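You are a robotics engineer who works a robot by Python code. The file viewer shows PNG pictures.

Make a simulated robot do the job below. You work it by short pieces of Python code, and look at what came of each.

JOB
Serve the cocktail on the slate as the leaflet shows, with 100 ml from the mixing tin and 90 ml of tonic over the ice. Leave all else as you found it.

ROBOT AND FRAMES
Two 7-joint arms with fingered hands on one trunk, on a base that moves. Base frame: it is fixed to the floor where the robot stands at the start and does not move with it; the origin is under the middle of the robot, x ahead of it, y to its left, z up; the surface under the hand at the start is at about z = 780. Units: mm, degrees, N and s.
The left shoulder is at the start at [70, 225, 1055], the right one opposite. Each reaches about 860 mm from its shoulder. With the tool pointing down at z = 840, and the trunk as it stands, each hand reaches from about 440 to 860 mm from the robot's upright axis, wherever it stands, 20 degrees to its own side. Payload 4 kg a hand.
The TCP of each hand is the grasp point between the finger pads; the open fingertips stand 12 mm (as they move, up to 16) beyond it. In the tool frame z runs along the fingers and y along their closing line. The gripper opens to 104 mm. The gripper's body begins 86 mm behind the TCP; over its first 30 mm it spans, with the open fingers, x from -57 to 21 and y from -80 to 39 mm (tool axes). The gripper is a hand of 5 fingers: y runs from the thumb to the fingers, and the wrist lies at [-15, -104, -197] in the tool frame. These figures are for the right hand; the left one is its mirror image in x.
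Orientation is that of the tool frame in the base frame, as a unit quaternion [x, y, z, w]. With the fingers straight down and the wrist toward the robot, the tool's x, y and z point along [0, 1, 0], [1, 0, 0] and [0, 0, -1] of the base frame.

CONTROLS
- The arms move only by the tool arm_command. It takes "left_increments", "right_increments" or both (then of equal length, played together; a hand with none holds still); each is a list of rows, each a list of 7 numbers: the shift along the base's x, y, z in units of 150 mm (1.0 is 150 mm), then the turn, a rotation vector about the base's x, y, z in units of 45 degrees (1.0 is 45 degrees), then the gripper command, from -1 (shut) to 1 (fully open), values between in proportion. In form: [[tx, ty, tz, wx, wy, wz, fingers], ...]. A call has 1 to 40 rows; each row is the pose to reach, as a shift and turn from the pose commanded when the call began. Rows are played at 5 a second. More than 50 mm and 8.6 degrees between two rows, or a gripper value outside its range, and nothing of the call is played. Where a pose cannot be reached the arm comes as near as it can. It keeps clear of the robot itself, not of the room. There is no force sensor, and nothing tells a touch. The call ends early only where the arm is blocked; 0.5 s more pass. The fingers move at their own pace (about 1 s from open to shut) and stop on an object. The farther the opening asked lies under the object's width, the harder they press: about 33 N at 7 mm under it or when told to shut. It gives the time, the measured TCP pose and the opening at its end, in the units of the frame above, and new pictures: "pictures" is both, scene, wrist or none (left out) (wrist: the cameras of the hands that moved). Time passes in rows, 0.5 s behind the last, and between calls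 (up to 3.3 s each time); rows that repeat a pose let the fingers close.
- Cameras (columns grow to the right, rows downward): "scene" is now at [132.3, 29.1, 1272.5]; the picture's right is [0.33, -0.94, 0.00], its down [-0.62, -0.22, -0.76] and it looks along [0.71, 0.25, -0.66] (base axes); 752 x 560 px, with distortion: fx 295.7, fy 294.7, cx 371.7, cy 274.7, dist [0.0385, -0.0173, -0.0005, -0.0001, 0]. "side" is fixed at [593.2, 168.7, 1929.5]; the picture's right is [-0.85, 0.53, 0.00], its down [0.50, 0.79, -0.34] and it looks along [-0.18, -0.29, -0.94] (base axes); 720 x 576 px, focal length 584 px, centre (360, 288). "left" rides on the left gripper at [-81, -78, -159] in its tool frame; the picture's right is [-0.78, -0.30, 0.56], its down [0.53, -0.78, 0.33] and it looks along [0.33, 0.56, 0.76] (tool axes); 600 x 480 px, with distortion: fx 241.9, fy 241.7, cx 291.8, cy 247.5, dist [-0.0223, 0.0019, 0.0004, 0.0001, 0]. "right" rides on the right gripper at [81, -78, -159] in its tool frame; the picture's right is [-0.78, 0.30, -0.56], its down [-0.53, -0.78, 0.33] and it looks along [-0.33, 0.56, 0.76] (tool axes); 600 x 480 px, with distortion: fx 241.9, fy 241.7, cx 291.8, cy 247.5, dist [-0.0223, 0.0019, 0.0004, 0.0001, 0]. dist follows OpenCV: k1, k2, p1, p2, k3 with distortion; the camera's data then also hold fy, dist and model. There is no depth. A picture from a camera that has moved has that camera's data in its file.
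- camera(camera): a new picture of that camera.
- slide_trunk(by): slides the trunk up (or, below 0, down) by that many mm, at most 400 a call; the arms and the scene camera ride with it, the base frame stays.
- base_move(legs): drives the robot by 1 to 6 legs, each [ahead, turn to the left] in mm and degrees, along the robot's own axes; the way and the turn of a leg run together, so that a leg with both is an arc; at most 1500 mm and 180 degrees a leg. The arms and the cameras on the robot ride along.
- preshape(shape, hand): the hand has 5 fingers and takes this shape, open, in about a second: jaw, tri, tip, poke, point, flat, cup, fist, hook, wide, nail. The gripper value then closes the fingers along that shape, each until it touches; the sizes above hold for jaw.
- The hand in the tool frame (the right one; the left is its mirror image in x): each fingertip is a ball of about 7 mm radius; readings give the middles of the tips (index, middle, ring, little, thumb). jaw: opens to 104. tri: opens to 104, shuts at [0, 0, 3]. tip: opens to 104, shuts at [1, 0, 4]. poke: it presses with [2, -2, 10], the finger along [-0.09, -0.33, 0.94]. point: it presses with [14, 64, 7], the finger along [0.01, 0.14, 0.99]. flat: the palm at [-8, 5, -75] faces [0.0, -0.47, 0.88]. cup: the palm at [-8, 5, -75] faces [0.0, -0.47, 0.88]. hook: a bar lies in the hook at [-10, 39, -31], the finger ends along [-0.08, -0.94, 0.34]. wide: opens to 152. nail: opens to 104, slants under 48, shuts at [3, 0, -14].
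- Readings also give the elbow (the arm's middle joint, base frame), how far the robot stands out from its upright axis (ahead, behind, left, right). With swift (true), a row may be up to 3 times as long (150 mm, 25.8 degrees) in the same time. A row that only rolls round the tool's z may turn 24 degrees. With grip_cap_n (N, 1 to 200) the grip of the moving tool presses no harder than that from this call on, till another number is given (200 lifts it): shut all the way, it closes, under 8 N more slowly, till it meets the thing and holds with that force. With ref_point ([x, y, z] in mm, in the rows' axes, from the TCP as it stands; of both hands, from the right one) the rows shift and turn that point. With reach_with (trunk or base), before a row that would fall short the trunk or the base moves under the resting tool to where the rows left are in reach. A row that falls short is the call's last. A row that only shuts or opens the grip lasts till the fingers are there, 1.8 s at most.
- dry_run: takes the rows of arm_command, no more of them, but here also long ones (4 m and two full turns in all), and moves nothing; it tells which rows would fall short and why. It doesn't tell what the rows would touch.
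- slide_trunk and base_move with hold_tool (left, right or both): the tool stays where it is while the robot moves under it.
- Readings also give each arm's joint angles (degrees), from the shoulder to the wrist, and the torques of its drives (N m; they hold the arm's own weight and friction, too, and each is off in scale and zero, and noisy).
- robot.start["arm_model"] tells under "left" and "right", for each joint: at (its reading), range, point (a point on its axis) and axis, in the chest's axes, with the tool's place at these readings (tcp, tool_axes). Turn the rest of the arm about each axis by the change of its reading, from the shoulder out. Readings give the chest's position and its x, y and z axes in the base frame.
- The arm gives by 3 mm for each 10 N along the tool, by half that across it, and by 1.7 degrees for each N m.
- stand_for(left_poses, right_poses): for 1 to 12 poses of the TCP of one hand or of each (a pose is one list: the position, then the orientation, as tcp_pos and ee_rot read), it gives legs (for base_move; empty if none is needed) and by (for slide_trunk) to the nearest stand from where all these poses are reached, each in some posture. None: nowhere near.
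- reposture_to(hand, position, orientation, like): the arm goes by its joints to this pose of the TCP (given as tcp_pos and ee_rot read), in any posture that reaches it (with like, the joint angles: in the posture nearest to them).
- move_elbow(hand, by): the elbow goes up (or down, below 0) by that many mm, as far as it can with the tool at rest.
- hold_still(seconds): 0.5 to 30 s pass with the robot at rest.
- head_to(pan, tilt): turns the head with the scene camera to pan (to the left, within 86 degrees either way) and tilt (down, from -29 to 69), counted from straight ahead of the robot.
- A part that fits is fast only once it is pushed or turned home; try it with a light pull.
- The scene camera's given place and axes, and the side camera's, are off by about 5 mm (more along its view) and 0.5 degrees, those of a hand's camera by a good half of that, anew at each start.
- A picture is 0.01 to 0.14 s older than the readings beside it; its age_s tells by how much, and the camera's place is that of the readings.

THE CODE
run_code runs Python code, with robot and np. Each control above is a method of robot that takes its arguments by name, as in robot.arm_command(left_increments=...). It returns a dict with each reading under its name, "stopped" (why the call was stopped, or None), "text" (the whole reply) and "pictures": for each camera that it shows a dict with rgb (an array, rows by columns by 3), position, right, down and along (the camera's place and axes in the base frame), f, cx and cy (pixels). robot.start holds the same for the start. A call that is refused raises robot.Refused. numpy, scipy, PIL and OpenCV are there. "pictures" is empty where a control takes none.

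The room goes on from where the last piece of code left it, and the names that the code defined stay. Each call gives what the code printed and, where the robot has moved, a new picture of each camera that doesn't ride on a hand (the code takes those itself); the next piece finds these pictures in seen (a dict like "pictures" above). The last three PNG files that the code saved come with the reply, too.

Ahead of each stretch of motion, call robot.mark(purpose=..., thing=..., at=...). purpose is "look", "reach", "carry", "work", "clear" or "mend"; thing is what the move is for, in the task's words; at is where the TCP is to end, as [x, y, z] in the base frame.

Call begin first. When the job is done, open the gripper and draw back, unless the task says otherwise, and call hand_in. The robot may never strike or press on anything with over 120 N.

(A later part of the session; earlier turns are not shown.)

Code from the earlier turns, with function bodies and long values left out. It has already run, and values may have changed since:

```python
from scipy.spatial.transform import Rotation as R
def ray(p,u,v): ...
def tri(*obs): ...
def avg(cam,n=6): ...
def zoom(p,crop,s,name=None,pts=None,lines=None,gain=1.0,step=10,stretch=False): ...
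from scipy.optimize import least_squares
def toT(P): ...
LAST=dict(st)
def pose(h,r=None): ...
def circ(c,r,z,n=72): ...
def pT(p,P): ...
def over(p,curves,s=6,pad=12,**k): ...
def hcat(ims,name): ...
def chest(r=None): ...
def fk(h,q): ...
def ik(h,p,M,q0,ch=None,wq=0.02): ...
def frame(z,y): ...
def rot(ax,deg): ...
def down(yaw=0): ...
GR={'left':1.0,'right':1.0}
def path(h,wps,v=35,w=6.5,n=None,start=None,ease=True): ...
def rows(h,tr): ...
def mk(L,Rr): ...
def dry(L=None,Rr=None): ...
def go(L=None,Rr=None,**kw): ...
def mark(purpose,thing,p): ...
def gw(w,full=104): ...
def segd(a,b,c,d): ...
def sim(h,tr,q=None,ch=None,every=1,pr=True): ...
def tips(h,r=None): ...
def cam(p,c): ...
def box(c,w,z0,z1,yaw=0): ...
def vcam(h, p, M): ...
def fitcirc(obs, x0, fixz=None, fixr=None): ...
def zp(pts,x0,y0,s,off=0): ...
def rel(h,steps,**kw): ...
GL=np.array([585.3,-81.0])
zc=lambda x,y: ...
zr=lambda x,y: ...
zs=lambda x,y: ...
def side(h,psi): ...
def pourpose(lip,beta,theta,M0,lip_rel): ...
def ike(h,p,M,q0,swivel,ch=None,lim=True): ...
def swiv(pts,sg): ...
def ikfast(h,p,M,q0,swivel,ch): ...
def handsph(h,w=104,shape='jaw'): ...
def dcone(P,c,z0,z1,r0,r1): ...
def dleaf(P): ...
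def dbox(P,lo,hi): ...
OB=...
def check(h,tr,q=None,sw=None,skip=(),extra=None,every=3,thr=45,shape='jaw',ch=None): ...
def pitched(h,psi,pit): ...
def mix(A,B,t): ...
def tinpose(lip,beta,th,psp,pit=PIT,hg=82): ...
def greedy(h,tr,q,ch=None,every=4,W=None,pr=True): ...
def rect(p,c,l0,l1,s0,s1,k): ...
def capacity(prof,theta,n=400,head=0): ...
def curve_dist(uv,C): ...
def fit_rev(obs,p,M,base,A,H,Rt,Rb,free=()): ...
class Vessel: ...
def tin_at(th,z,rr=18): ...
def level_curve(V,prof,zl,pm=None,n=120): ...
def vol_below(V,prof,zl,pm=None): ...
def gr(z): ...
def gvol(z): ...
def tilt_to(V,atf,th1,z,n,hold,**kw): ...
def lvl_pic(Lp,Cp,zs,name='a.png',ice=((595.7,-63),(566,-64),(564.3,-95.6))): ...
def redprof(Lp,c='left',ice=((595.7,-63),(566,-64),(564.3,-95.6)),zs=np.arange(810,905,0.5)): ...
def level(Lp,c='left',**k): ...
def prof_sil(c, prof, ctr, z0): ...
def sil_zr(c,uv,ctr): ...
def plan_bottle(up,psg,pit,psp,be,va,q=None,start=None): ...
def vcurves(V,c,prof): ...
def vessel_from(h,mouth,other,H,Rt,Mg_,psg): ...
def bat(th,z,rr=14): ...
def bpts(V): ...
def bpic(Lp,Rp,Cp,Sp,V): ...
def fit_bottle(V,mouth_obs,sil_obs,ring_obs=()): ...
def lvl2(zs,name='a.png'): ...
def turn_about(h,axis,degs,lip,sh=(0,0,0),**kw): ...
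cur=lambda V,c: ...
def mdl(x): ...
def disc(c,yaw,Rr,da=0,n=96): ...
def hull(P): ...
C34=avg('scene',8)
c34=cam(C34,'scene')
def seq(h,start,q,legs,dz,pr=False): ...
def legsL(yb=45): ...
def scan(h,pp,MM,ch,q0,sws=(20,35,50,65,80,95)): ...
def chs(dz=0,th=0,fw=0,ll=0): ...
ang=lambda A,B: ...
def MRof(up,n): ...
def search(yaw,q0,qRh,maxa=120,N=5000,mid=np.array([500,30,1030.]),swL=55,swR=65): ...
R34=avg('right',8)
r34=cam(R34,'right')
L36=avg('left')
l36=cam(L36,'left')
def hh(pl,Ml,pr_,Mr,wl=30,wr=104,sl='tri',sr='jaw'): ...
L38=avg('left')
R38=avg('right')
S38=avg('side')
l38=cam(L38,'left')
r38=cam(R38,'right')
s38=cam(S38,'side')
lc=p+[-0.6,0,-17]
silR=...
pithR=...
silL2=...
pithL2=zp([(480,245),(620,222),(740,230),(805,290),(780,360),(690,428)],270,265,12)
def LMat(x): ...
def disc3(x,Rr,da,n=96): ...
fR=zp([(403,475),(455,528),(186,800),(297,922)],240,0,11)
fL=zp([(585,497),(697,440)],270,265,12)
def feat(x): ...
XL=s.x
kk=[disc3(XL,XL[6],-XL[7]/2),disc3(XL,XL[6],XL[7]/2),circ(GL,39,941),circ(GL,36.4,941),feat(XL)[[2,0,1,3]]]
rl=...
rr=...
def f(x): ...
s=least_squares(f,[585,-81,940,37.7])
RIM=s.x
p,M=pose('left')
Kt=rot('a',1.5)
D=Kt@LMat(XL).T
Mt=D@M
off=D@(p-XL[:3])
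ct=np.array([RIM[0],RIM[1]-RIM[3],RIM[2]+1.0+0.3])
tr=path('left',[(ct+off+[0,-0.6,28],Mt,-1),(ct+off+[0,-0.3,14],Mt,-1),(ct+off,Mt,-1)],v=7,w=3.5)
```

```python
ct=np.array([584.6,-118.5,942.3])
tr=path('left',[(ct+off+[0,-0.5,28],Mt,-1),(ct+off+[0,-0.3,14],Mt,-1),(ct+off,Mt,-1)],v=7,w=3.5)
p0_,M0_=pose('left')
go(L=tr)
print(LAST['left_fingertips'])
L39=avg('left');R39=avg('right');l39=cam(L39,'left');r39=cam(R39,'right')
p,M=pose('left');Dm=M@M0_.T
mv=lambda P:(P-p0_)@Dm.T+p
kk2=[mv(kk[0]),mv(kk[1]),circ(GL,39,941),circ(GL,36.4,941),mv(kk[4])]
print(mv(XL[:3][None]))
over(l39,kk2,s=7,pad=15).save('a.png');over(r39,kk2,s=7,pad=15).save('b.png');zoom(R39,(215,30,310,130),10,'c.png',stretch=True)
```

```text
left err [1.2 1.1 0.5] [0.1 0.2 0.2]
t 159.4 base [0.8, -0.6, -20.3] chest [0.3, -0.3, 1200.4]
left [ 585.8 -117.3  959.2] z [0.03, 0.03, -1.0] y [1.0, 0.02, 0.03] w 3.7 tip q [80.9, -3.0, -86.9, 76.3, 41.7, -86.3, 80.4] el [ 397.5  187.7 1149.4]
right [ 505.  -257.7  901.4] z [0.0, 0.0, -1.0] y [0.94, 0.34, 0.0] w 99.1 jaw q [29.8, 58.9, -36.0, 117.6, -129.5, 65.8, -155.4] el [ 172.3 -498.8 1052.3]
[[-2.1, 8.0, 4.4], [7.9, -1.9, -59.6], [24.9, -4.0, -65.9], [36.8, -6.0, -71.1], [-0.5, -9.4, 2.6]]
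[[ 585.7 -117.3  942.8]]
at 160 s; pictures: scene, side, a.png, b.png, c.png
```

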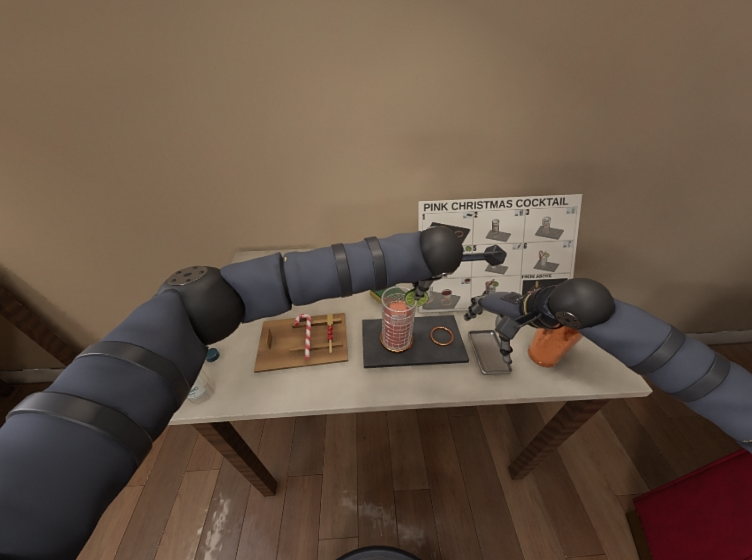

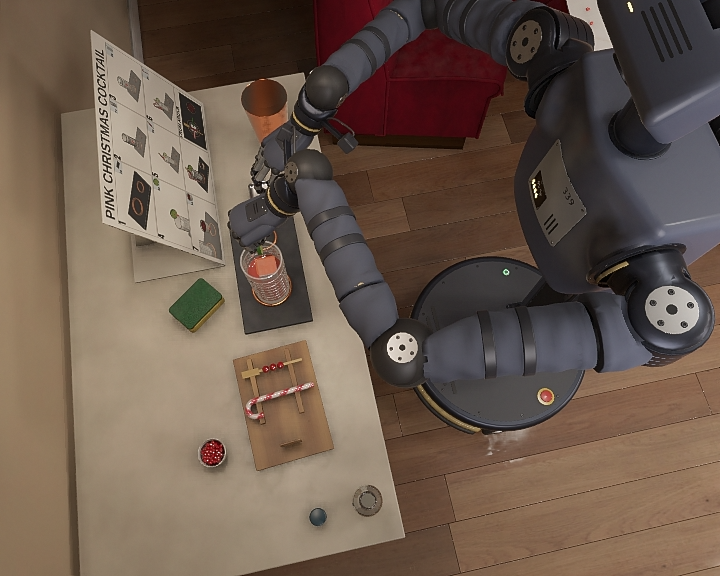

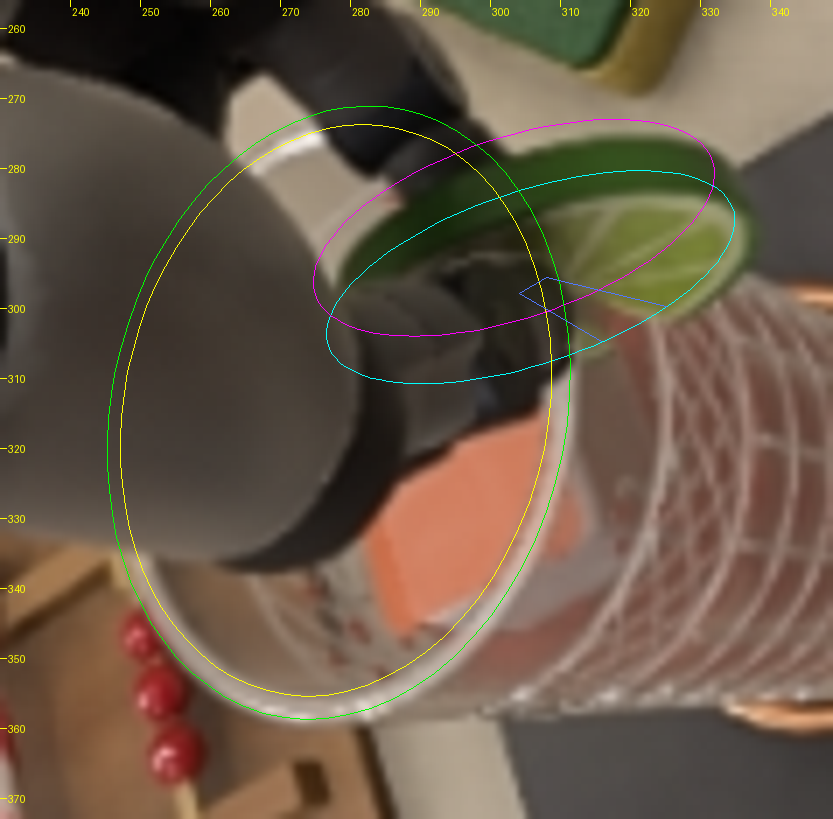

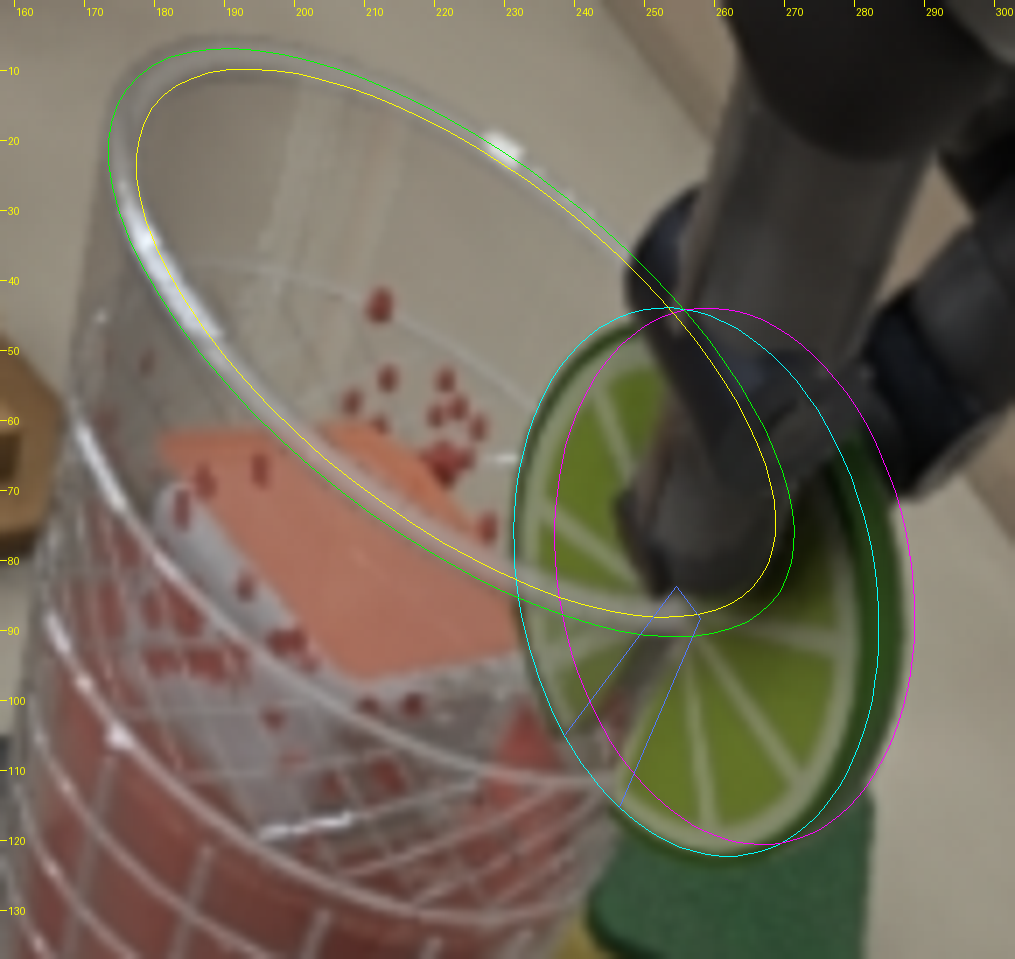

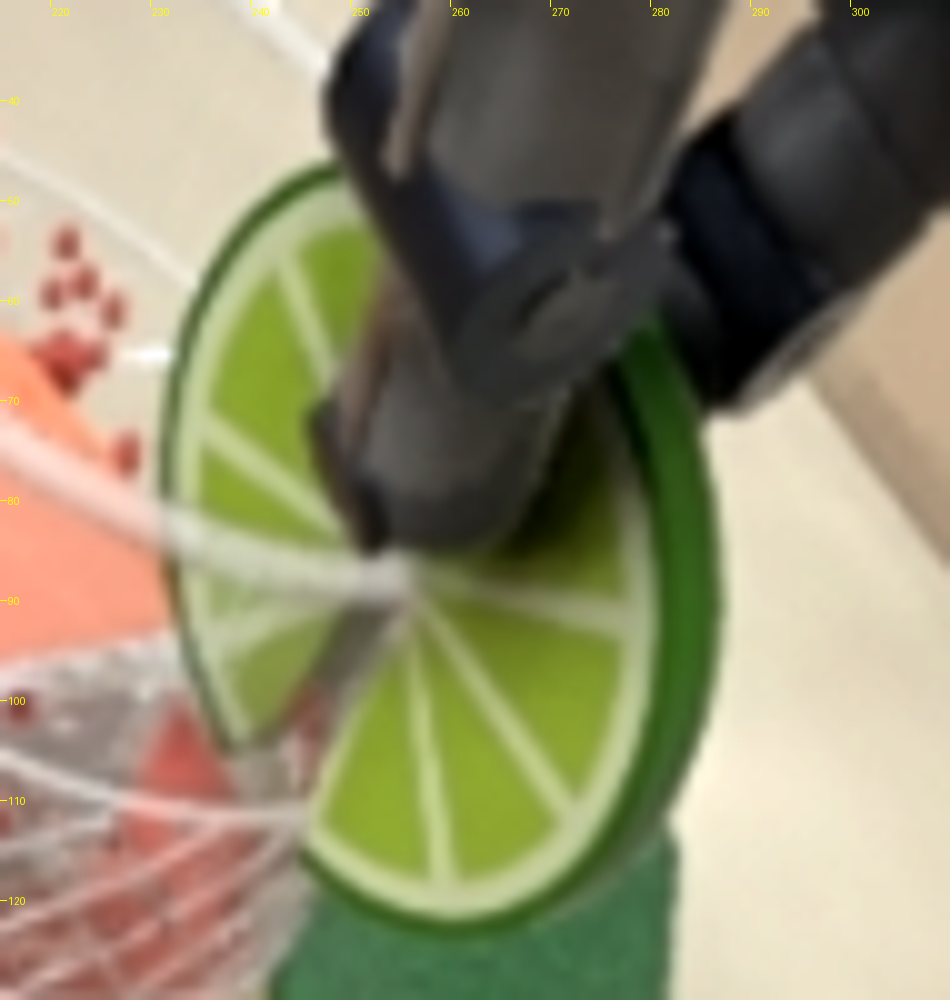

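```python
zoom(L36,(420,160,565,295),7,'a.png')
zoom(R34,(50,25,170,100),9,'b.png')
hcat([zoom(S38,(232,350,322,430),9),zoom(C34,(272,262,347,322),9)],'c.png')
```

```text
at 160 s; pictures: a.png, b.png, c.png
```

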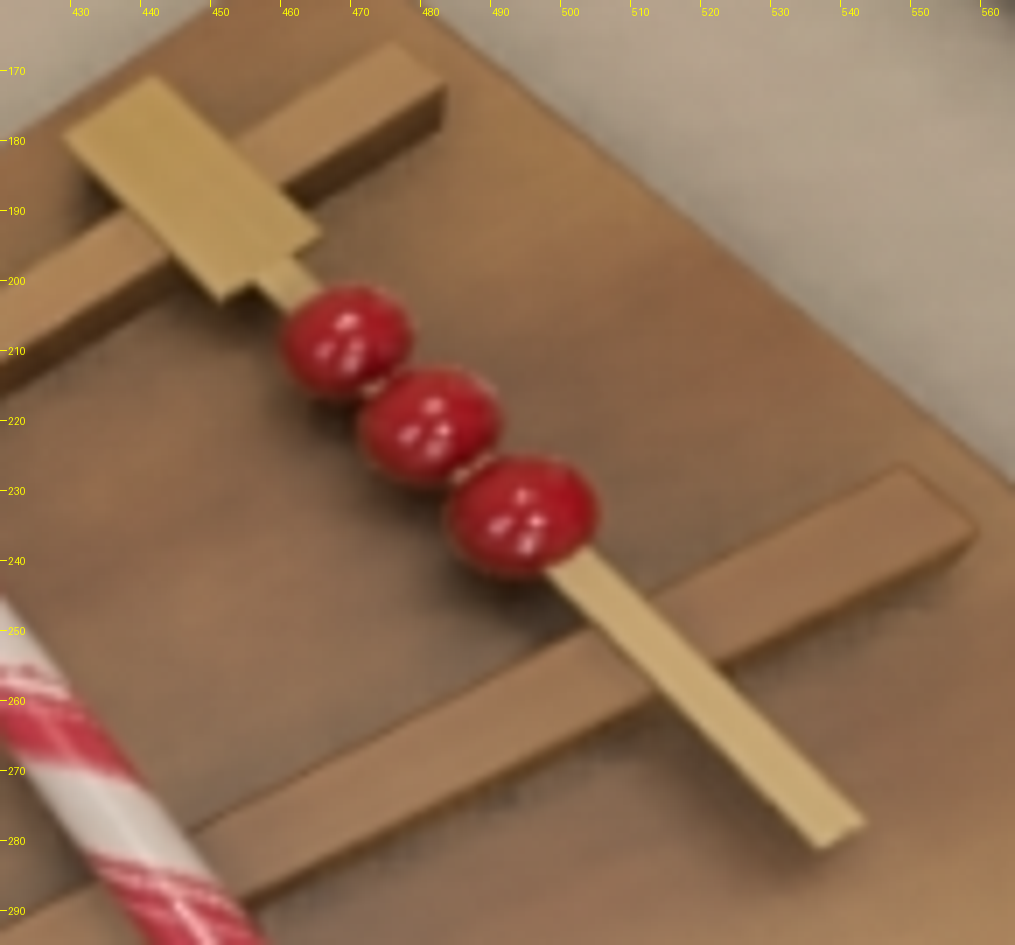

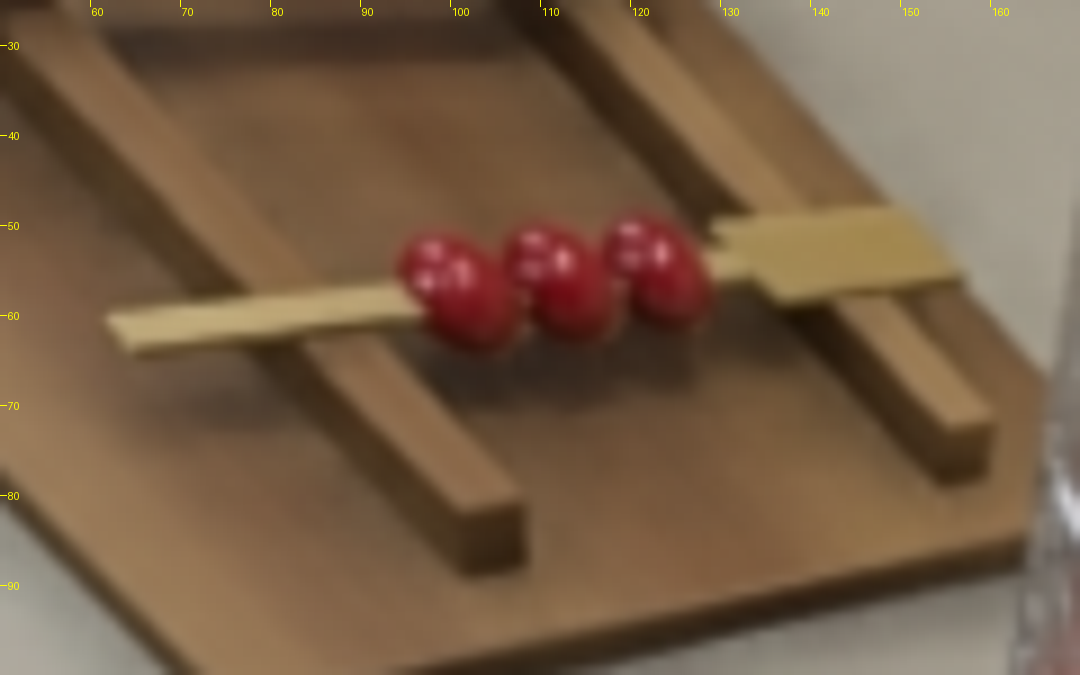

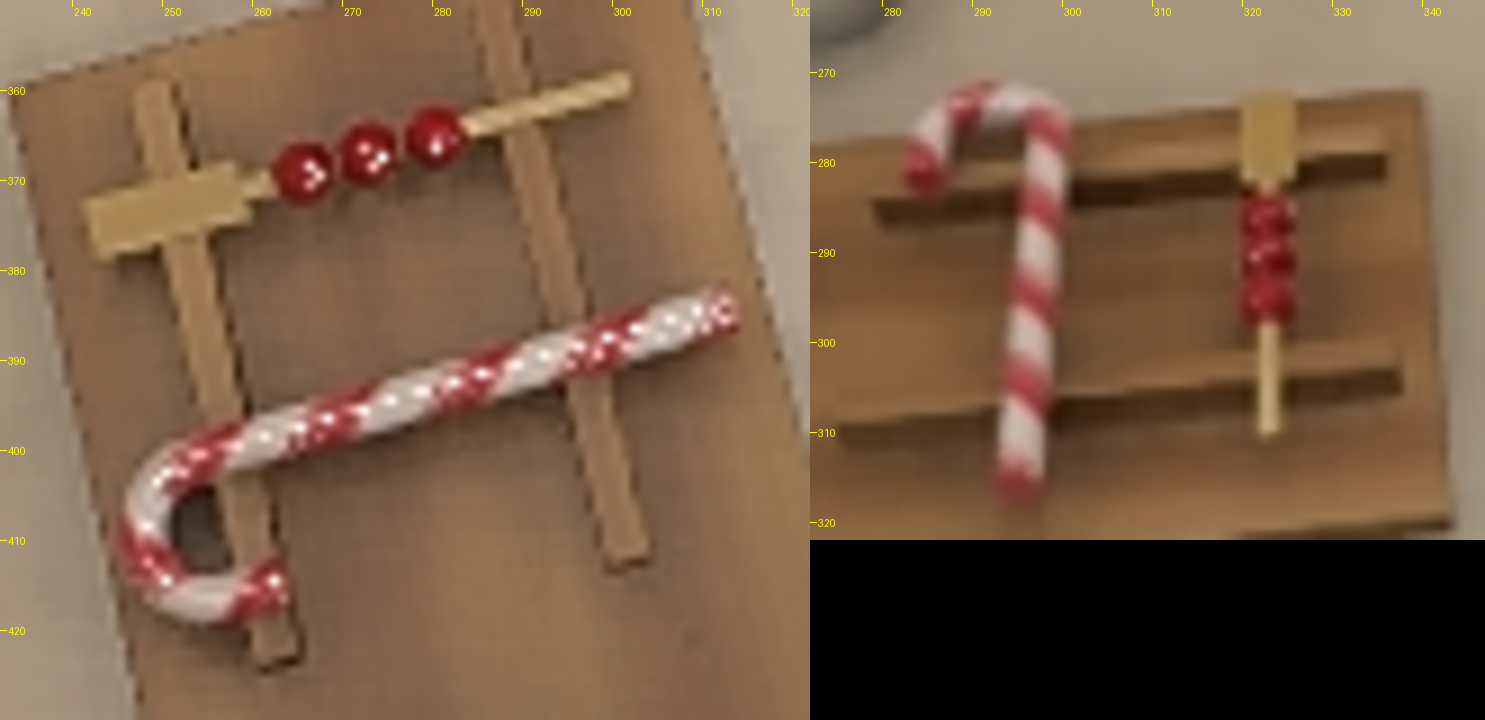

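```python
A_=lambda x,y:(l36,*zp([(x,y)],420,160,7)[0]);B_=lambda x,y:(r34,*zp([(x,y)],50,25,9)[0]);S_=lambda x,y:(s38,*zp([(x,y)],232,350,9)[0]);C_=lambda x,y:(c34,*zp([(x,y)],272,262,9,810)[0])
PK={}
for k,o in {'b_far':[A_(347,344),B_(657,272),S_(303,174),C_(1268,218)],'b_mid':[A_(430,428),B_(562,284),S_(368,155),C_(1268,258)],'b_near':[A_(522,518),B_(461,292),S_(436,135),C_(1268,299)],
 'tip':[A_(843,835),B_(117,332),S_(630,83),C_(1269,437)],'flagL':[A_(62,133),B_(902,205),S_(99,264),C_(1242,93)],'flagR':[A_(152,74),B_(963,274),S_(83,203),C_(1295,92)],
 'flagnL':[A_(218,300),B_(708,219),S_(253,218)],'flagnR':[A_(323,234),B_(777,303),S_(236,158)],
 'railfar':[A_(447,84),B_(948,428),S_(172,78),C_(1386,153)],'railnear':[A_(977,530),B_(462,515),C_(1400,368)],'railnear_far':[A_(903,463),B_(525,497)]}.items():
    X,e=tri(*o);PK[k]=toT(X);print(k,PK[k].round(1),e.round(1))
X,e=tri(A_(347,344),B_(657,272));print(toT(X),e)
o,d=ray(l36,*A_(455,518)[1:]);o2,d2=ray(l36,*A_(522,457)[1:]);o3,d3=ray(l36,*A_(522,579)[1:]);print('berry dia',np.arccos(d2@d3)*np.linalg.norm(toT(o)-PK['b_near']))
```

```text
b_far [623.   87.1 800.6] [0.5 0.6 0.2 0.8]
b_mid [608.7  86.  800.6] [0.7 0.7 0.3 0.9]
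b_near [593.9  84.8 801.3] [0.9 0.6 0.6 0.9]
tip [550.8  81.6 800.8] [0.6 0.4 0.5 0.6]
flagL [669.4  97.3 801.5] [0.7 1.1 0.7 1.2]
flagR [670.5  83.9 800.9] [0.9 1.  0.3 0.8]
flagnL [635.5  95.  801.4] [1.  0.3 0.9]
flagnR [637.1  81.1 800.2] [1.  0.5 0.8]
railfar [648.8  59.3 798. ] [0.7 0.1 0.7 0.4]
railnear [573.8  53.4 797.5] [0.6 0.7 0.9]
railnear_far [582.7  54.8 798.2] [0.5 0.5]
[623.1  87.5 799.9] [0.2 0.2]
berry dia 13.952233713956758
at 160 s; pictures: none, as the robot has not moved
```

```python
p,M=pose('left');MP=down(4.5-70);BF=np.array([623.0,87.2,800.3]);tipmid=np.array([-0.8,-0.9,3.5])
pgp=BF-MP@tipmid
OB['lime']=lambda P:np.linalg.norm(np.c_[np.maximum(np.abs(P[:,0]-584.8)-3.5,0),np.maximum(np.hypot(P[:,1]+118.5,P[:,2]-942)-25.6,0)],axis=1)
g1=gw(26)
pre=[(p,M,g1),(p+[0,0,2],M,g1)]
g0=GR['left'];GR['left']=g1
tr=pre+path('left',[(p+[0,0,32],M,g1),([592,-60,1000],down(-18),g1),([612,45,950],down(-52),g1),(pgp+[0,0,65],MP,g1),(pgp+[0,0,28],MP,g1)],v=32,w=7,start=(p+[0,0,2],M));GR['left']=g0
print(len(tr));greedy('left',tr,LAST['left_joint angles']);check('left',tr,every=2,shape='tri');dry(L=tr)
```

```text
17
0 [ 81.  -3. -87.  76.  42. -86.  80.] sw 82 mg 20 el [ 395.  189. 1150.]
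4 [ 84.   1. -84.  80.  46. -85.  73.] sw 81 mg 24 el [ 399.  211. 1167.]
8 [ 81.  22. -80.  90.  60. -66.  37.] sw 80 mg 45 el [ 379.  332. 1155.]
12 [ 73.  31. -78.  80.  84. -54. -14.] sw 79 mg 54 el [ 350.  380. 1119.]
16 [ 65.  28. -77.  68.  90. -50. -36.] sw 78 mg 51 el [ 344.  365. 1078.]
0 [ 586. -117.  959.] q [ 81.  -3. -87.  76.  42. -86.  80.] mg 20 e 0 el [ 395.  189. 1150.] {'glass': 7, 'lime': 7}
2 [ 586. -117.  968.] q [ 82.  -3. -86.  77.  42. -87.  80.] mg 20 e 0 el [ 395.  189. 1154.] {'glass': 16, 'lime': 7}
4 [ 587. -108.  996.] q [ 84.   1. -84.  80.  46. -85.  74.] mg 24 e 0 el [ 399.  211. 1168.] {'glass': 44, 'lime': 22}
6 [ 592.  -58. 1000.] q [ 84.  13. -83.  88.  53. -75.  58.] mg 36 e 0 el [ 394.  281. 1169.] {'lime': 44}
8 [600. -12. 988.] q [ 82.  23. -82.  90.  61. -64.  38.] mg 46 e 0 el [ 380.  333. 1162.] {'glass': 40}
10 [609.  32. 961.] q [ 79.  29. -82.  87.  73. -56.  12.] mg 52 e 0 el [ 364.  368. 1149.] {}
12 [619.  70. 918.] q [ 75.  32. -82.  80.  86. -52. -14.] mg 55 e 0 el [ 352.  381. 1129.] {}
14 [624.  87. 858.] q [ 70.  30. -82.  71.  94. -50. -33.] mg 53 e 0 el [ 349.  372. 1101.] {}
16 [624.  87. 832.] q [ 68.  29. -82.  68.  94. -48. -36.] mg 52 e 0 el [ 347.  366. 1089.] {'table': 40, 'board': 33}
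worst {'glass': (7, 0), 'table': (40, 16), 'board': (33, 16), 'lime': (7, 0)}
every row is in reach
left fingertips at the last pose, as now bent (base frame): [[613.0, -145.0, 827.0], [621.0, -134.0, 890.0], [638.0, -131.0, 897.0], [650.0, -128.0, 902.0], [613.0, -128.0, 828.0]]
at 160 s; pictures: scene, side
```

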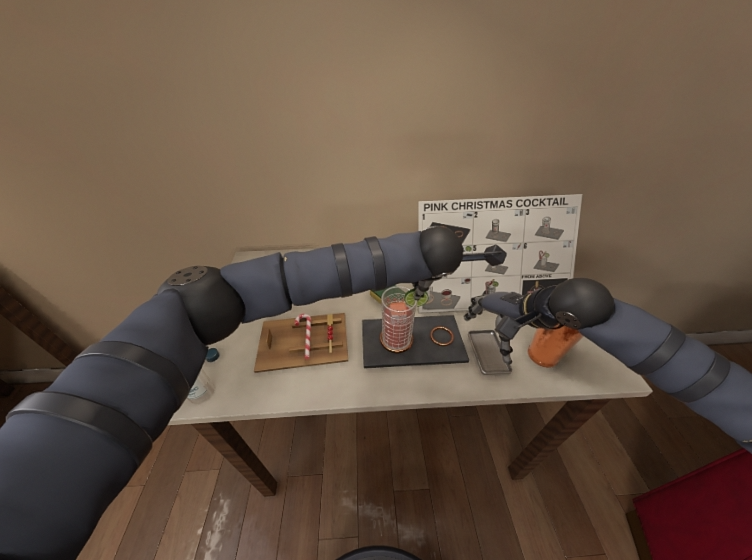

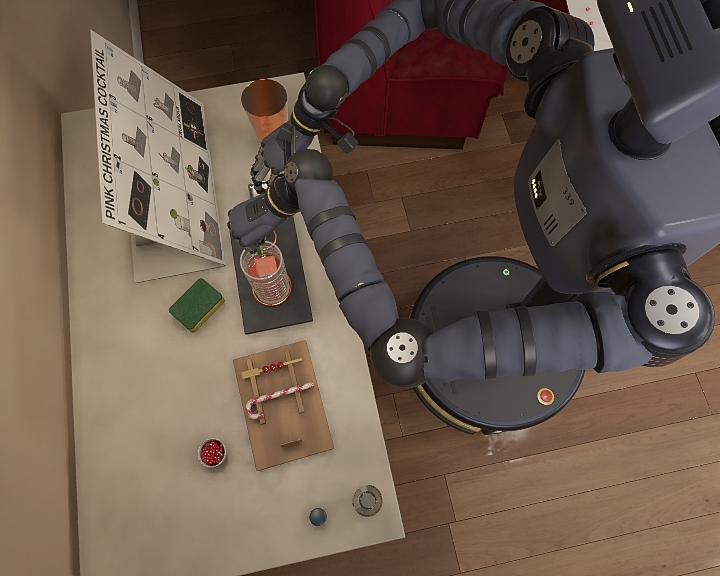

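```python
mark('clear','lime wheel',p+[0,0,32])
go(L=tr[:1]+[(p+[0,0,3],M,g1),(p+[0,0,15],M,g1),(p+[0,0,32],M,g1)])
R40=avg('right',3);r40=cam(R40,'right')
zoom(R40,(165,0,310,130),7,'a.png')
# go on only if the wheel is still where it was left
u,v=pT(r40,np.array([581,-130,932.]))[0];px=R40['rgb'][int(v)-1:int(v)+2,int(u)-1:int(u)+2].mean((0,1));print(px)
if px[1]>px[2]+25:
    mark('reach','cranberry pick',pgp)
    tr=path('left',[([592,-60,1000],down(-18),g1),([612,45,950],down(-52),g1),(pgp+[0,0,65],MP,g1),(pgp+[0,0,26],MP,g1)],v=32,w=7)
    go(L=tr)
    L41=avg('left');l41=cam(L41,'left');T=tips('left');print(LAST['left_fingertips'],T[[0,4]])
    kb=[circ(PK[k][:2],6.8,800.4) for k in('b_far','b_mid','b_near')]+[circ(T[0][:2],7,T[0][2]),circ(T[4][:2],7,T[4][2])]
    over(l41,kb,s=9,pad=20).save('b.png')
```

```text
left err [-0.3 -2.  -1.5] [ 0.   0.  -0.2]
t 161.8 base [0.8, -0.6, -20.3] chest [0.3, -0.4, 1200.4]
left [ 585.5 -119.4  989.7] z [0.03, 0.03, -1.0] y [1.0, 0.02, 0.03] w 26.2 tip q [83.3, -3.0, -84.3, 76.8, 43.6, -88.8, 78.7] el [ 395.6  187.9 1162.4]
right [ 504.9 -257.8  901.5] z [0.0, 0.0, -1.0] y [0.94, 0.34, 0.0] w 99.1 jaw q [29.8, 58.9, -36.0, 117.6, -129.5, 65.8, -155.4] el [ 172.3 -498.8 1052.3]
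[117.1 125.8  78.4]
left err [-1.1 -0.4 -0.7] [-0.1  0.2  0.3]
t 165.0 base [0.8, -0.6, -20.3] chest [0.5, -0.3, 1200.1]
left [623.   86.3 829.1] z [-0.0, -0.0, -1.0] y [0.42, -0.91, -0.0] w 26.2 tip q [64.9, 28.5, -77.4, 68.3, 90.1, -50.0, -35.1] el [ 342.7  365.4 1075. ]
right [ 504.6 -257.2  900.8] z [0.0, 0.0, -1.0] y [0.94, 0.34, 0.0] w 99.1 jaw q [29.8, 58.9, -36.1, 117.6, -129.6, 65.9, -155.4] el [ 172.9 -503.4 1050.5]
[[0.0, 20.5, 4.2], [9.2, -4.4, -47.5], [24.9, -7.2, -56.0], [36.1, -8.2, -62.6], [-0.3, -21.5, 3.6]] [[631.6  67.6 824.9]
 [613.7 105.7 825.5]]
at 165 s; pictures: scene, side, a.png, b.png
```

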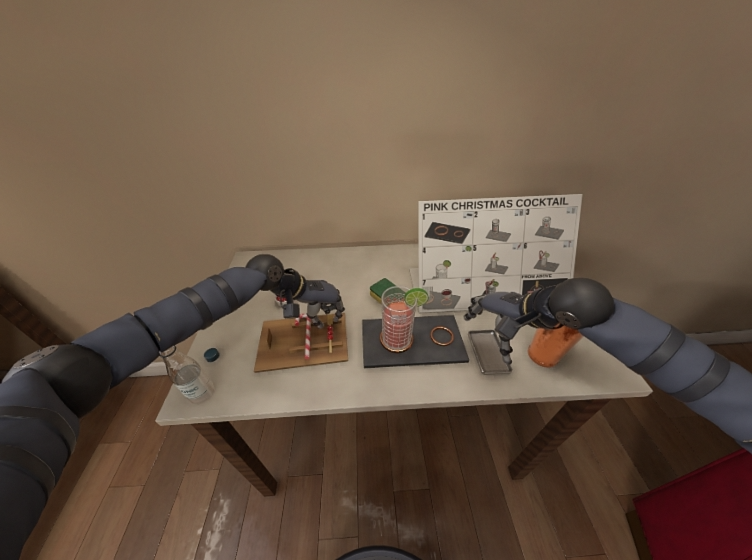

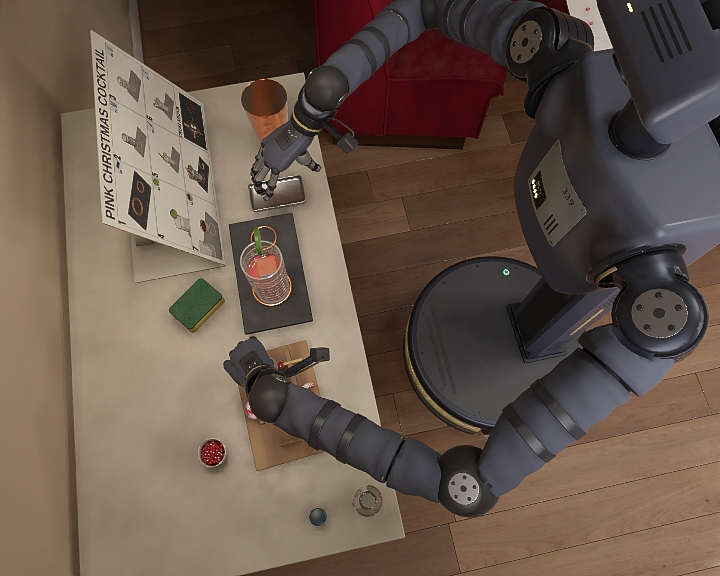

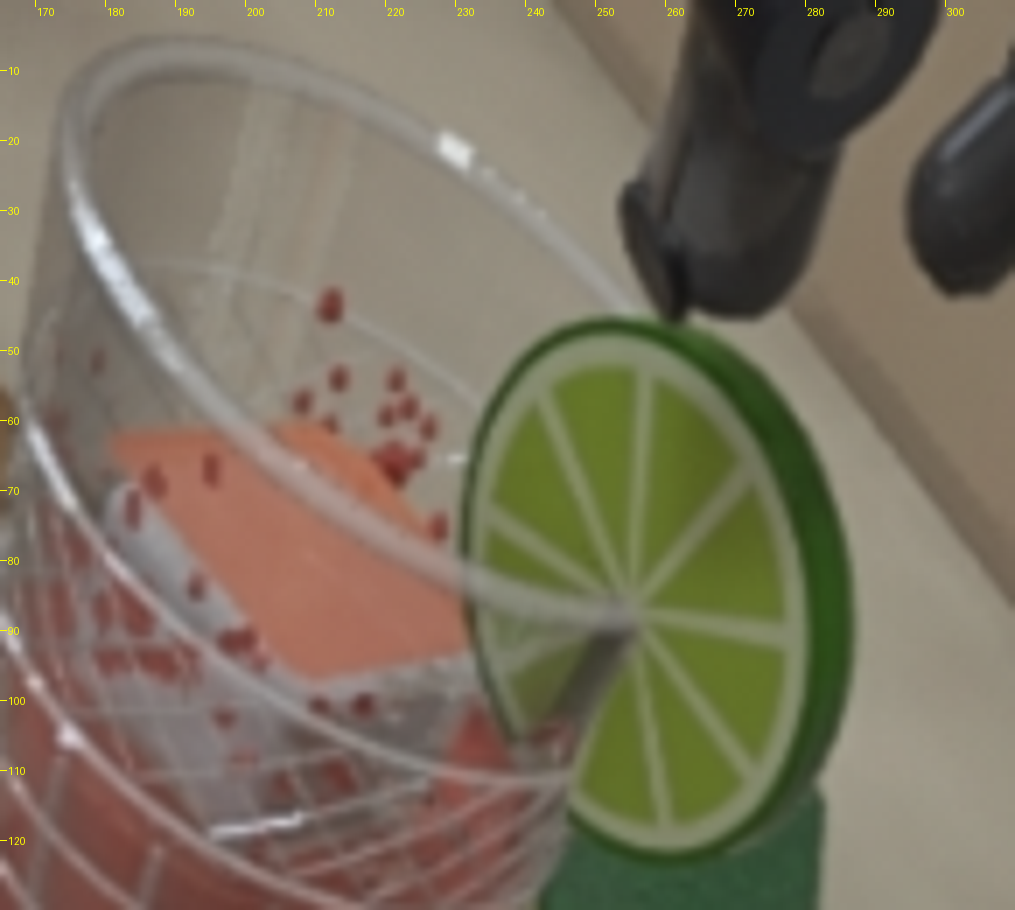

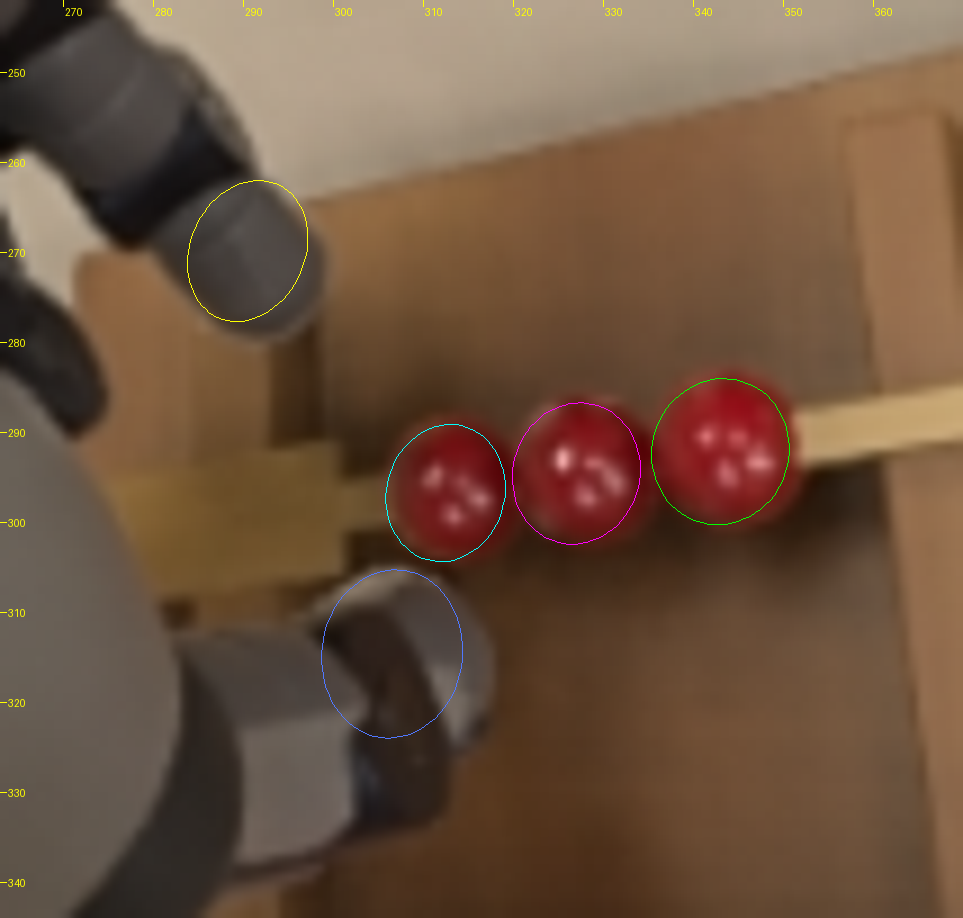

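```python
tr=path('left',[(pgp,MP,gw(24))],v=13)+[(pgp,MP,-1)]
go(L=tr,grip_cap_n=7)
L42=avg('left');l42=cam(L42,'left');T=tips('left');print(LAST['left_fingertips'],T[[0,4]])
kb=[circ(PK[k][:2],6.8,800.4) for k in('b_far','b_mid','b_near')]+[circ(T[0][:2],7,T[0][2]),circ(T[4][:2],7,T[4][2]),np.array([PK['tip'],PK['b_near']])]
over(l42,kb,s=8,pad=20).save('b.png')
```

```text
left err [0.6 2.1 0.7] [-0.1 -0.4 -0.1]
t 167.4 base [0.8, -0.6, -20.3] chest [0.4, -0.2, 1200.0]
left [624.7  88.8 804.5] z [0.01, -0.0, -1.0] y [0.41, -0.91, 0.0] w 10.0 tip q [62.5, 27.1, -76.9, 65.1, 90.3, -48.3, -38.9] el [ 340.9  358.1 1064.6]
right [ 504.5 -257.3  900.8] z [0.0, 0.0, -1.0] y [0.94, 0.34, 0.0] w 99.1 jaw q [29.8, 58.9, -36.1, 117.6, -129.6, 65.9, -155.4] el [ 172.9 -503.4 1050.5]
[[-1.5, 11.8, 4.4], [9.1, -3.1, -51.3], [24.7, -7.0, -60.5], [35.8, -6.7, -66.3], [0.4, -13.0, 3.1]] [[628.3  77.5 800.1]
 [619.7 100.8 801.3]]
at 167 s; pictures: scene, side, b.png
```

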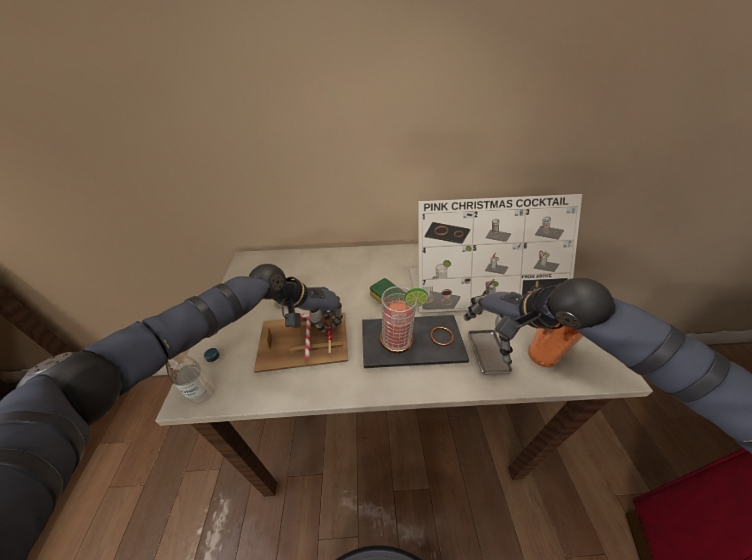

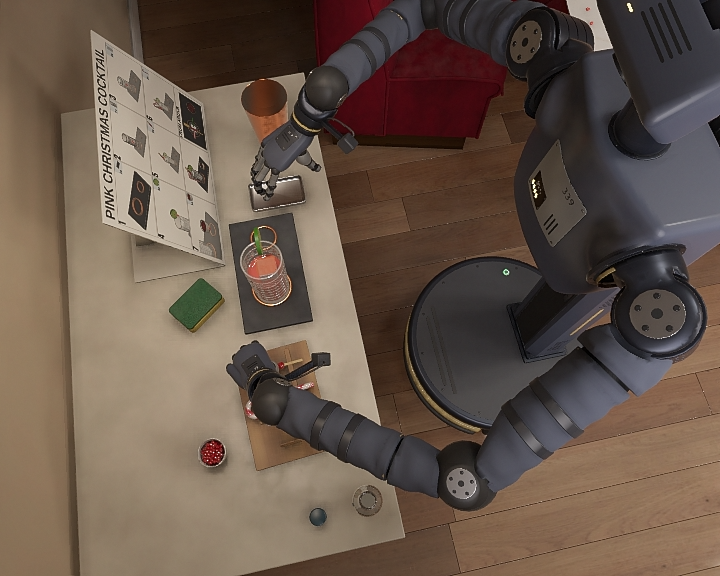

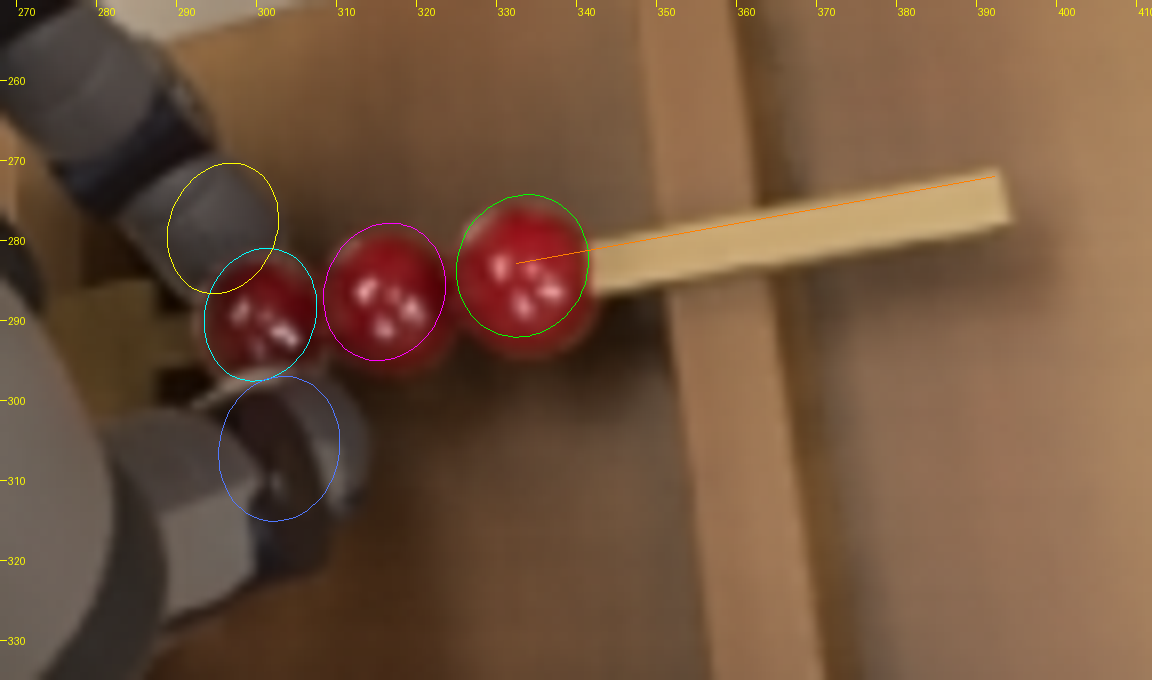

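```python
p,M=pose('left');MP2=rot('z',-4.0)@MP;tm=np.array([-0.55,-0.6,3.75])
ppk=np.array([599.0,-76.3,942.9])-MP2@tm
tr=[(p+[0,0,4],M,-1),(p+[0,0,15],M,-1)]+path('left',[(p+[-1,-4,60],M,-1),([612,35,945],mix(M,MP2,.5),-1),([603,-25,974],MP2,-1),(ppk+[0,4,24],MP2,-1),(ppk+[0,0,14],MP2,-1)],v=30,start=(p+[0,0,15],M))
print(len(tr),ppk);greedy('left',tr,LAST['left_joint angles']);check('left',tr,every=2,shape='tri')
print(hh(ppk,MP2,*pose('right')))
mark('carry','cranberry pick',ppk)
go(L=tr)
L43=avg('left');R43=avg('right');S43=avg('side');C43=avg('scene');l43=cam(L43,'left');r43=cam(R43,'right');s43=cam(S43,'side');c43=cam(C43,'scene')
print(LAST['left_fingertips'])
zoom(L43,(260,220,420,350),7,'a.png');zoom(R43,(140,0,300,130),7,'b.png');hcat([zoom(S43,(215,215,315,310),7),zoom(C43,(365,255,445,335),8)],'c.png')
```

```text
13 [599.7 -76.7 946.6]
0 [ 63.  27. -77.  66.  90. -48. -39.] sw 77 mg 50 el [ 340.  360. 1066.]
4 [ 68.  30. -76.  73.  90. -53. -31.] sw 77 mg 53 el [ 347.  373. 1096.]
8 [ 78.  23. -77.  77.  89. -60. -20.] sw 76 mg 46 el [ 375.  336. 1138.]
12 [ 78.  12. -79.  70.  85. -58. -15.] sw 76 mg 35 el [ 391.  274. 1139.]
0 [625.  89. 808.] q [ 63.  27. -77.  66.  90. -48. -39.] mg 50 e 0 el [ 340.  360. 1066.] {'table': 17, 'board': 10}
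2 [625.  89. 826.] q [ 64.  28. -77.  68.  90. -50. -37.] mg 51 e 0 el [ 342.  365. 1073.] {'table': 34, 'board': 27}
4 [623.  82. 875.] q [ 68.  30. -76.  73.  90. -54. -31.] mg 53 e 0 el [ 347.  372. 1095.] {}
6 [615.  51. 929.] q [ 74.  28. -77.  76.  89. -57. -25.] mg 51 e 0 el [ 359.  364. 1121.] {}
8 [606.   2. 967.] q [ 78.  23. -77.  77.  89. -60. -19.] mg 46 e 0 el [ 376.  336. 1140.] {'glass': 36}
10 [600. -59. 973.] q [ 80.  15. -78.  73.  87. -59. -15.] mg 38 e 0 el [ 390.  290. 1145.] {'glass': 20, 'lime': 25}
12 [600. -77. 961.] q [ 79.  12. -79.  70.  86. -58. -15.] mg 35 e 0 el [ 391.  275. 1140.] {'glass': 8, 'lime': 5}
worst {'glass': (8, 12), 'bottle': (54, 0), 'table': (17, 0), 'board': (10, 0), 'lime': (5, 12)}
118.0
left err [ 1.2 -1.1  1.1] [0.1 0.4 0.1]
t 170.4 base [0.8, -0.6, -20.3] chest [1.5, 0.8, 1198.4]
left [600.9 -77.7 961.8] z [-0.01, 0.0, -1.0] y [0.35, -0.94, -0.0] w 9.2 tip q [79.3, 11.8, -79.4, 70.1, 86.4, -58.5, -14.8] el [ 392.7  275.7 1141.3]
right [ 504.6 -257.1  900.9] z [0.0, 0.0, -1.0] y [0.94, 0.34, 0.0] w 99.1 jaw q [30.1, 59.0, -35.9, 117.8, -129.3, 66.2, -155.4] el [ 174.5 -504.3 1050. ]
[[-1.5, 11.8, 4.4], [9.7, -2.5, -59.0], [25.0, -4.4, -64.8], [36.4, -4.9, -70.9], [-1.1, -11.6, 3.2]]
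at 170 s; pictures: scene, side, a.png, b.png, c.png
```

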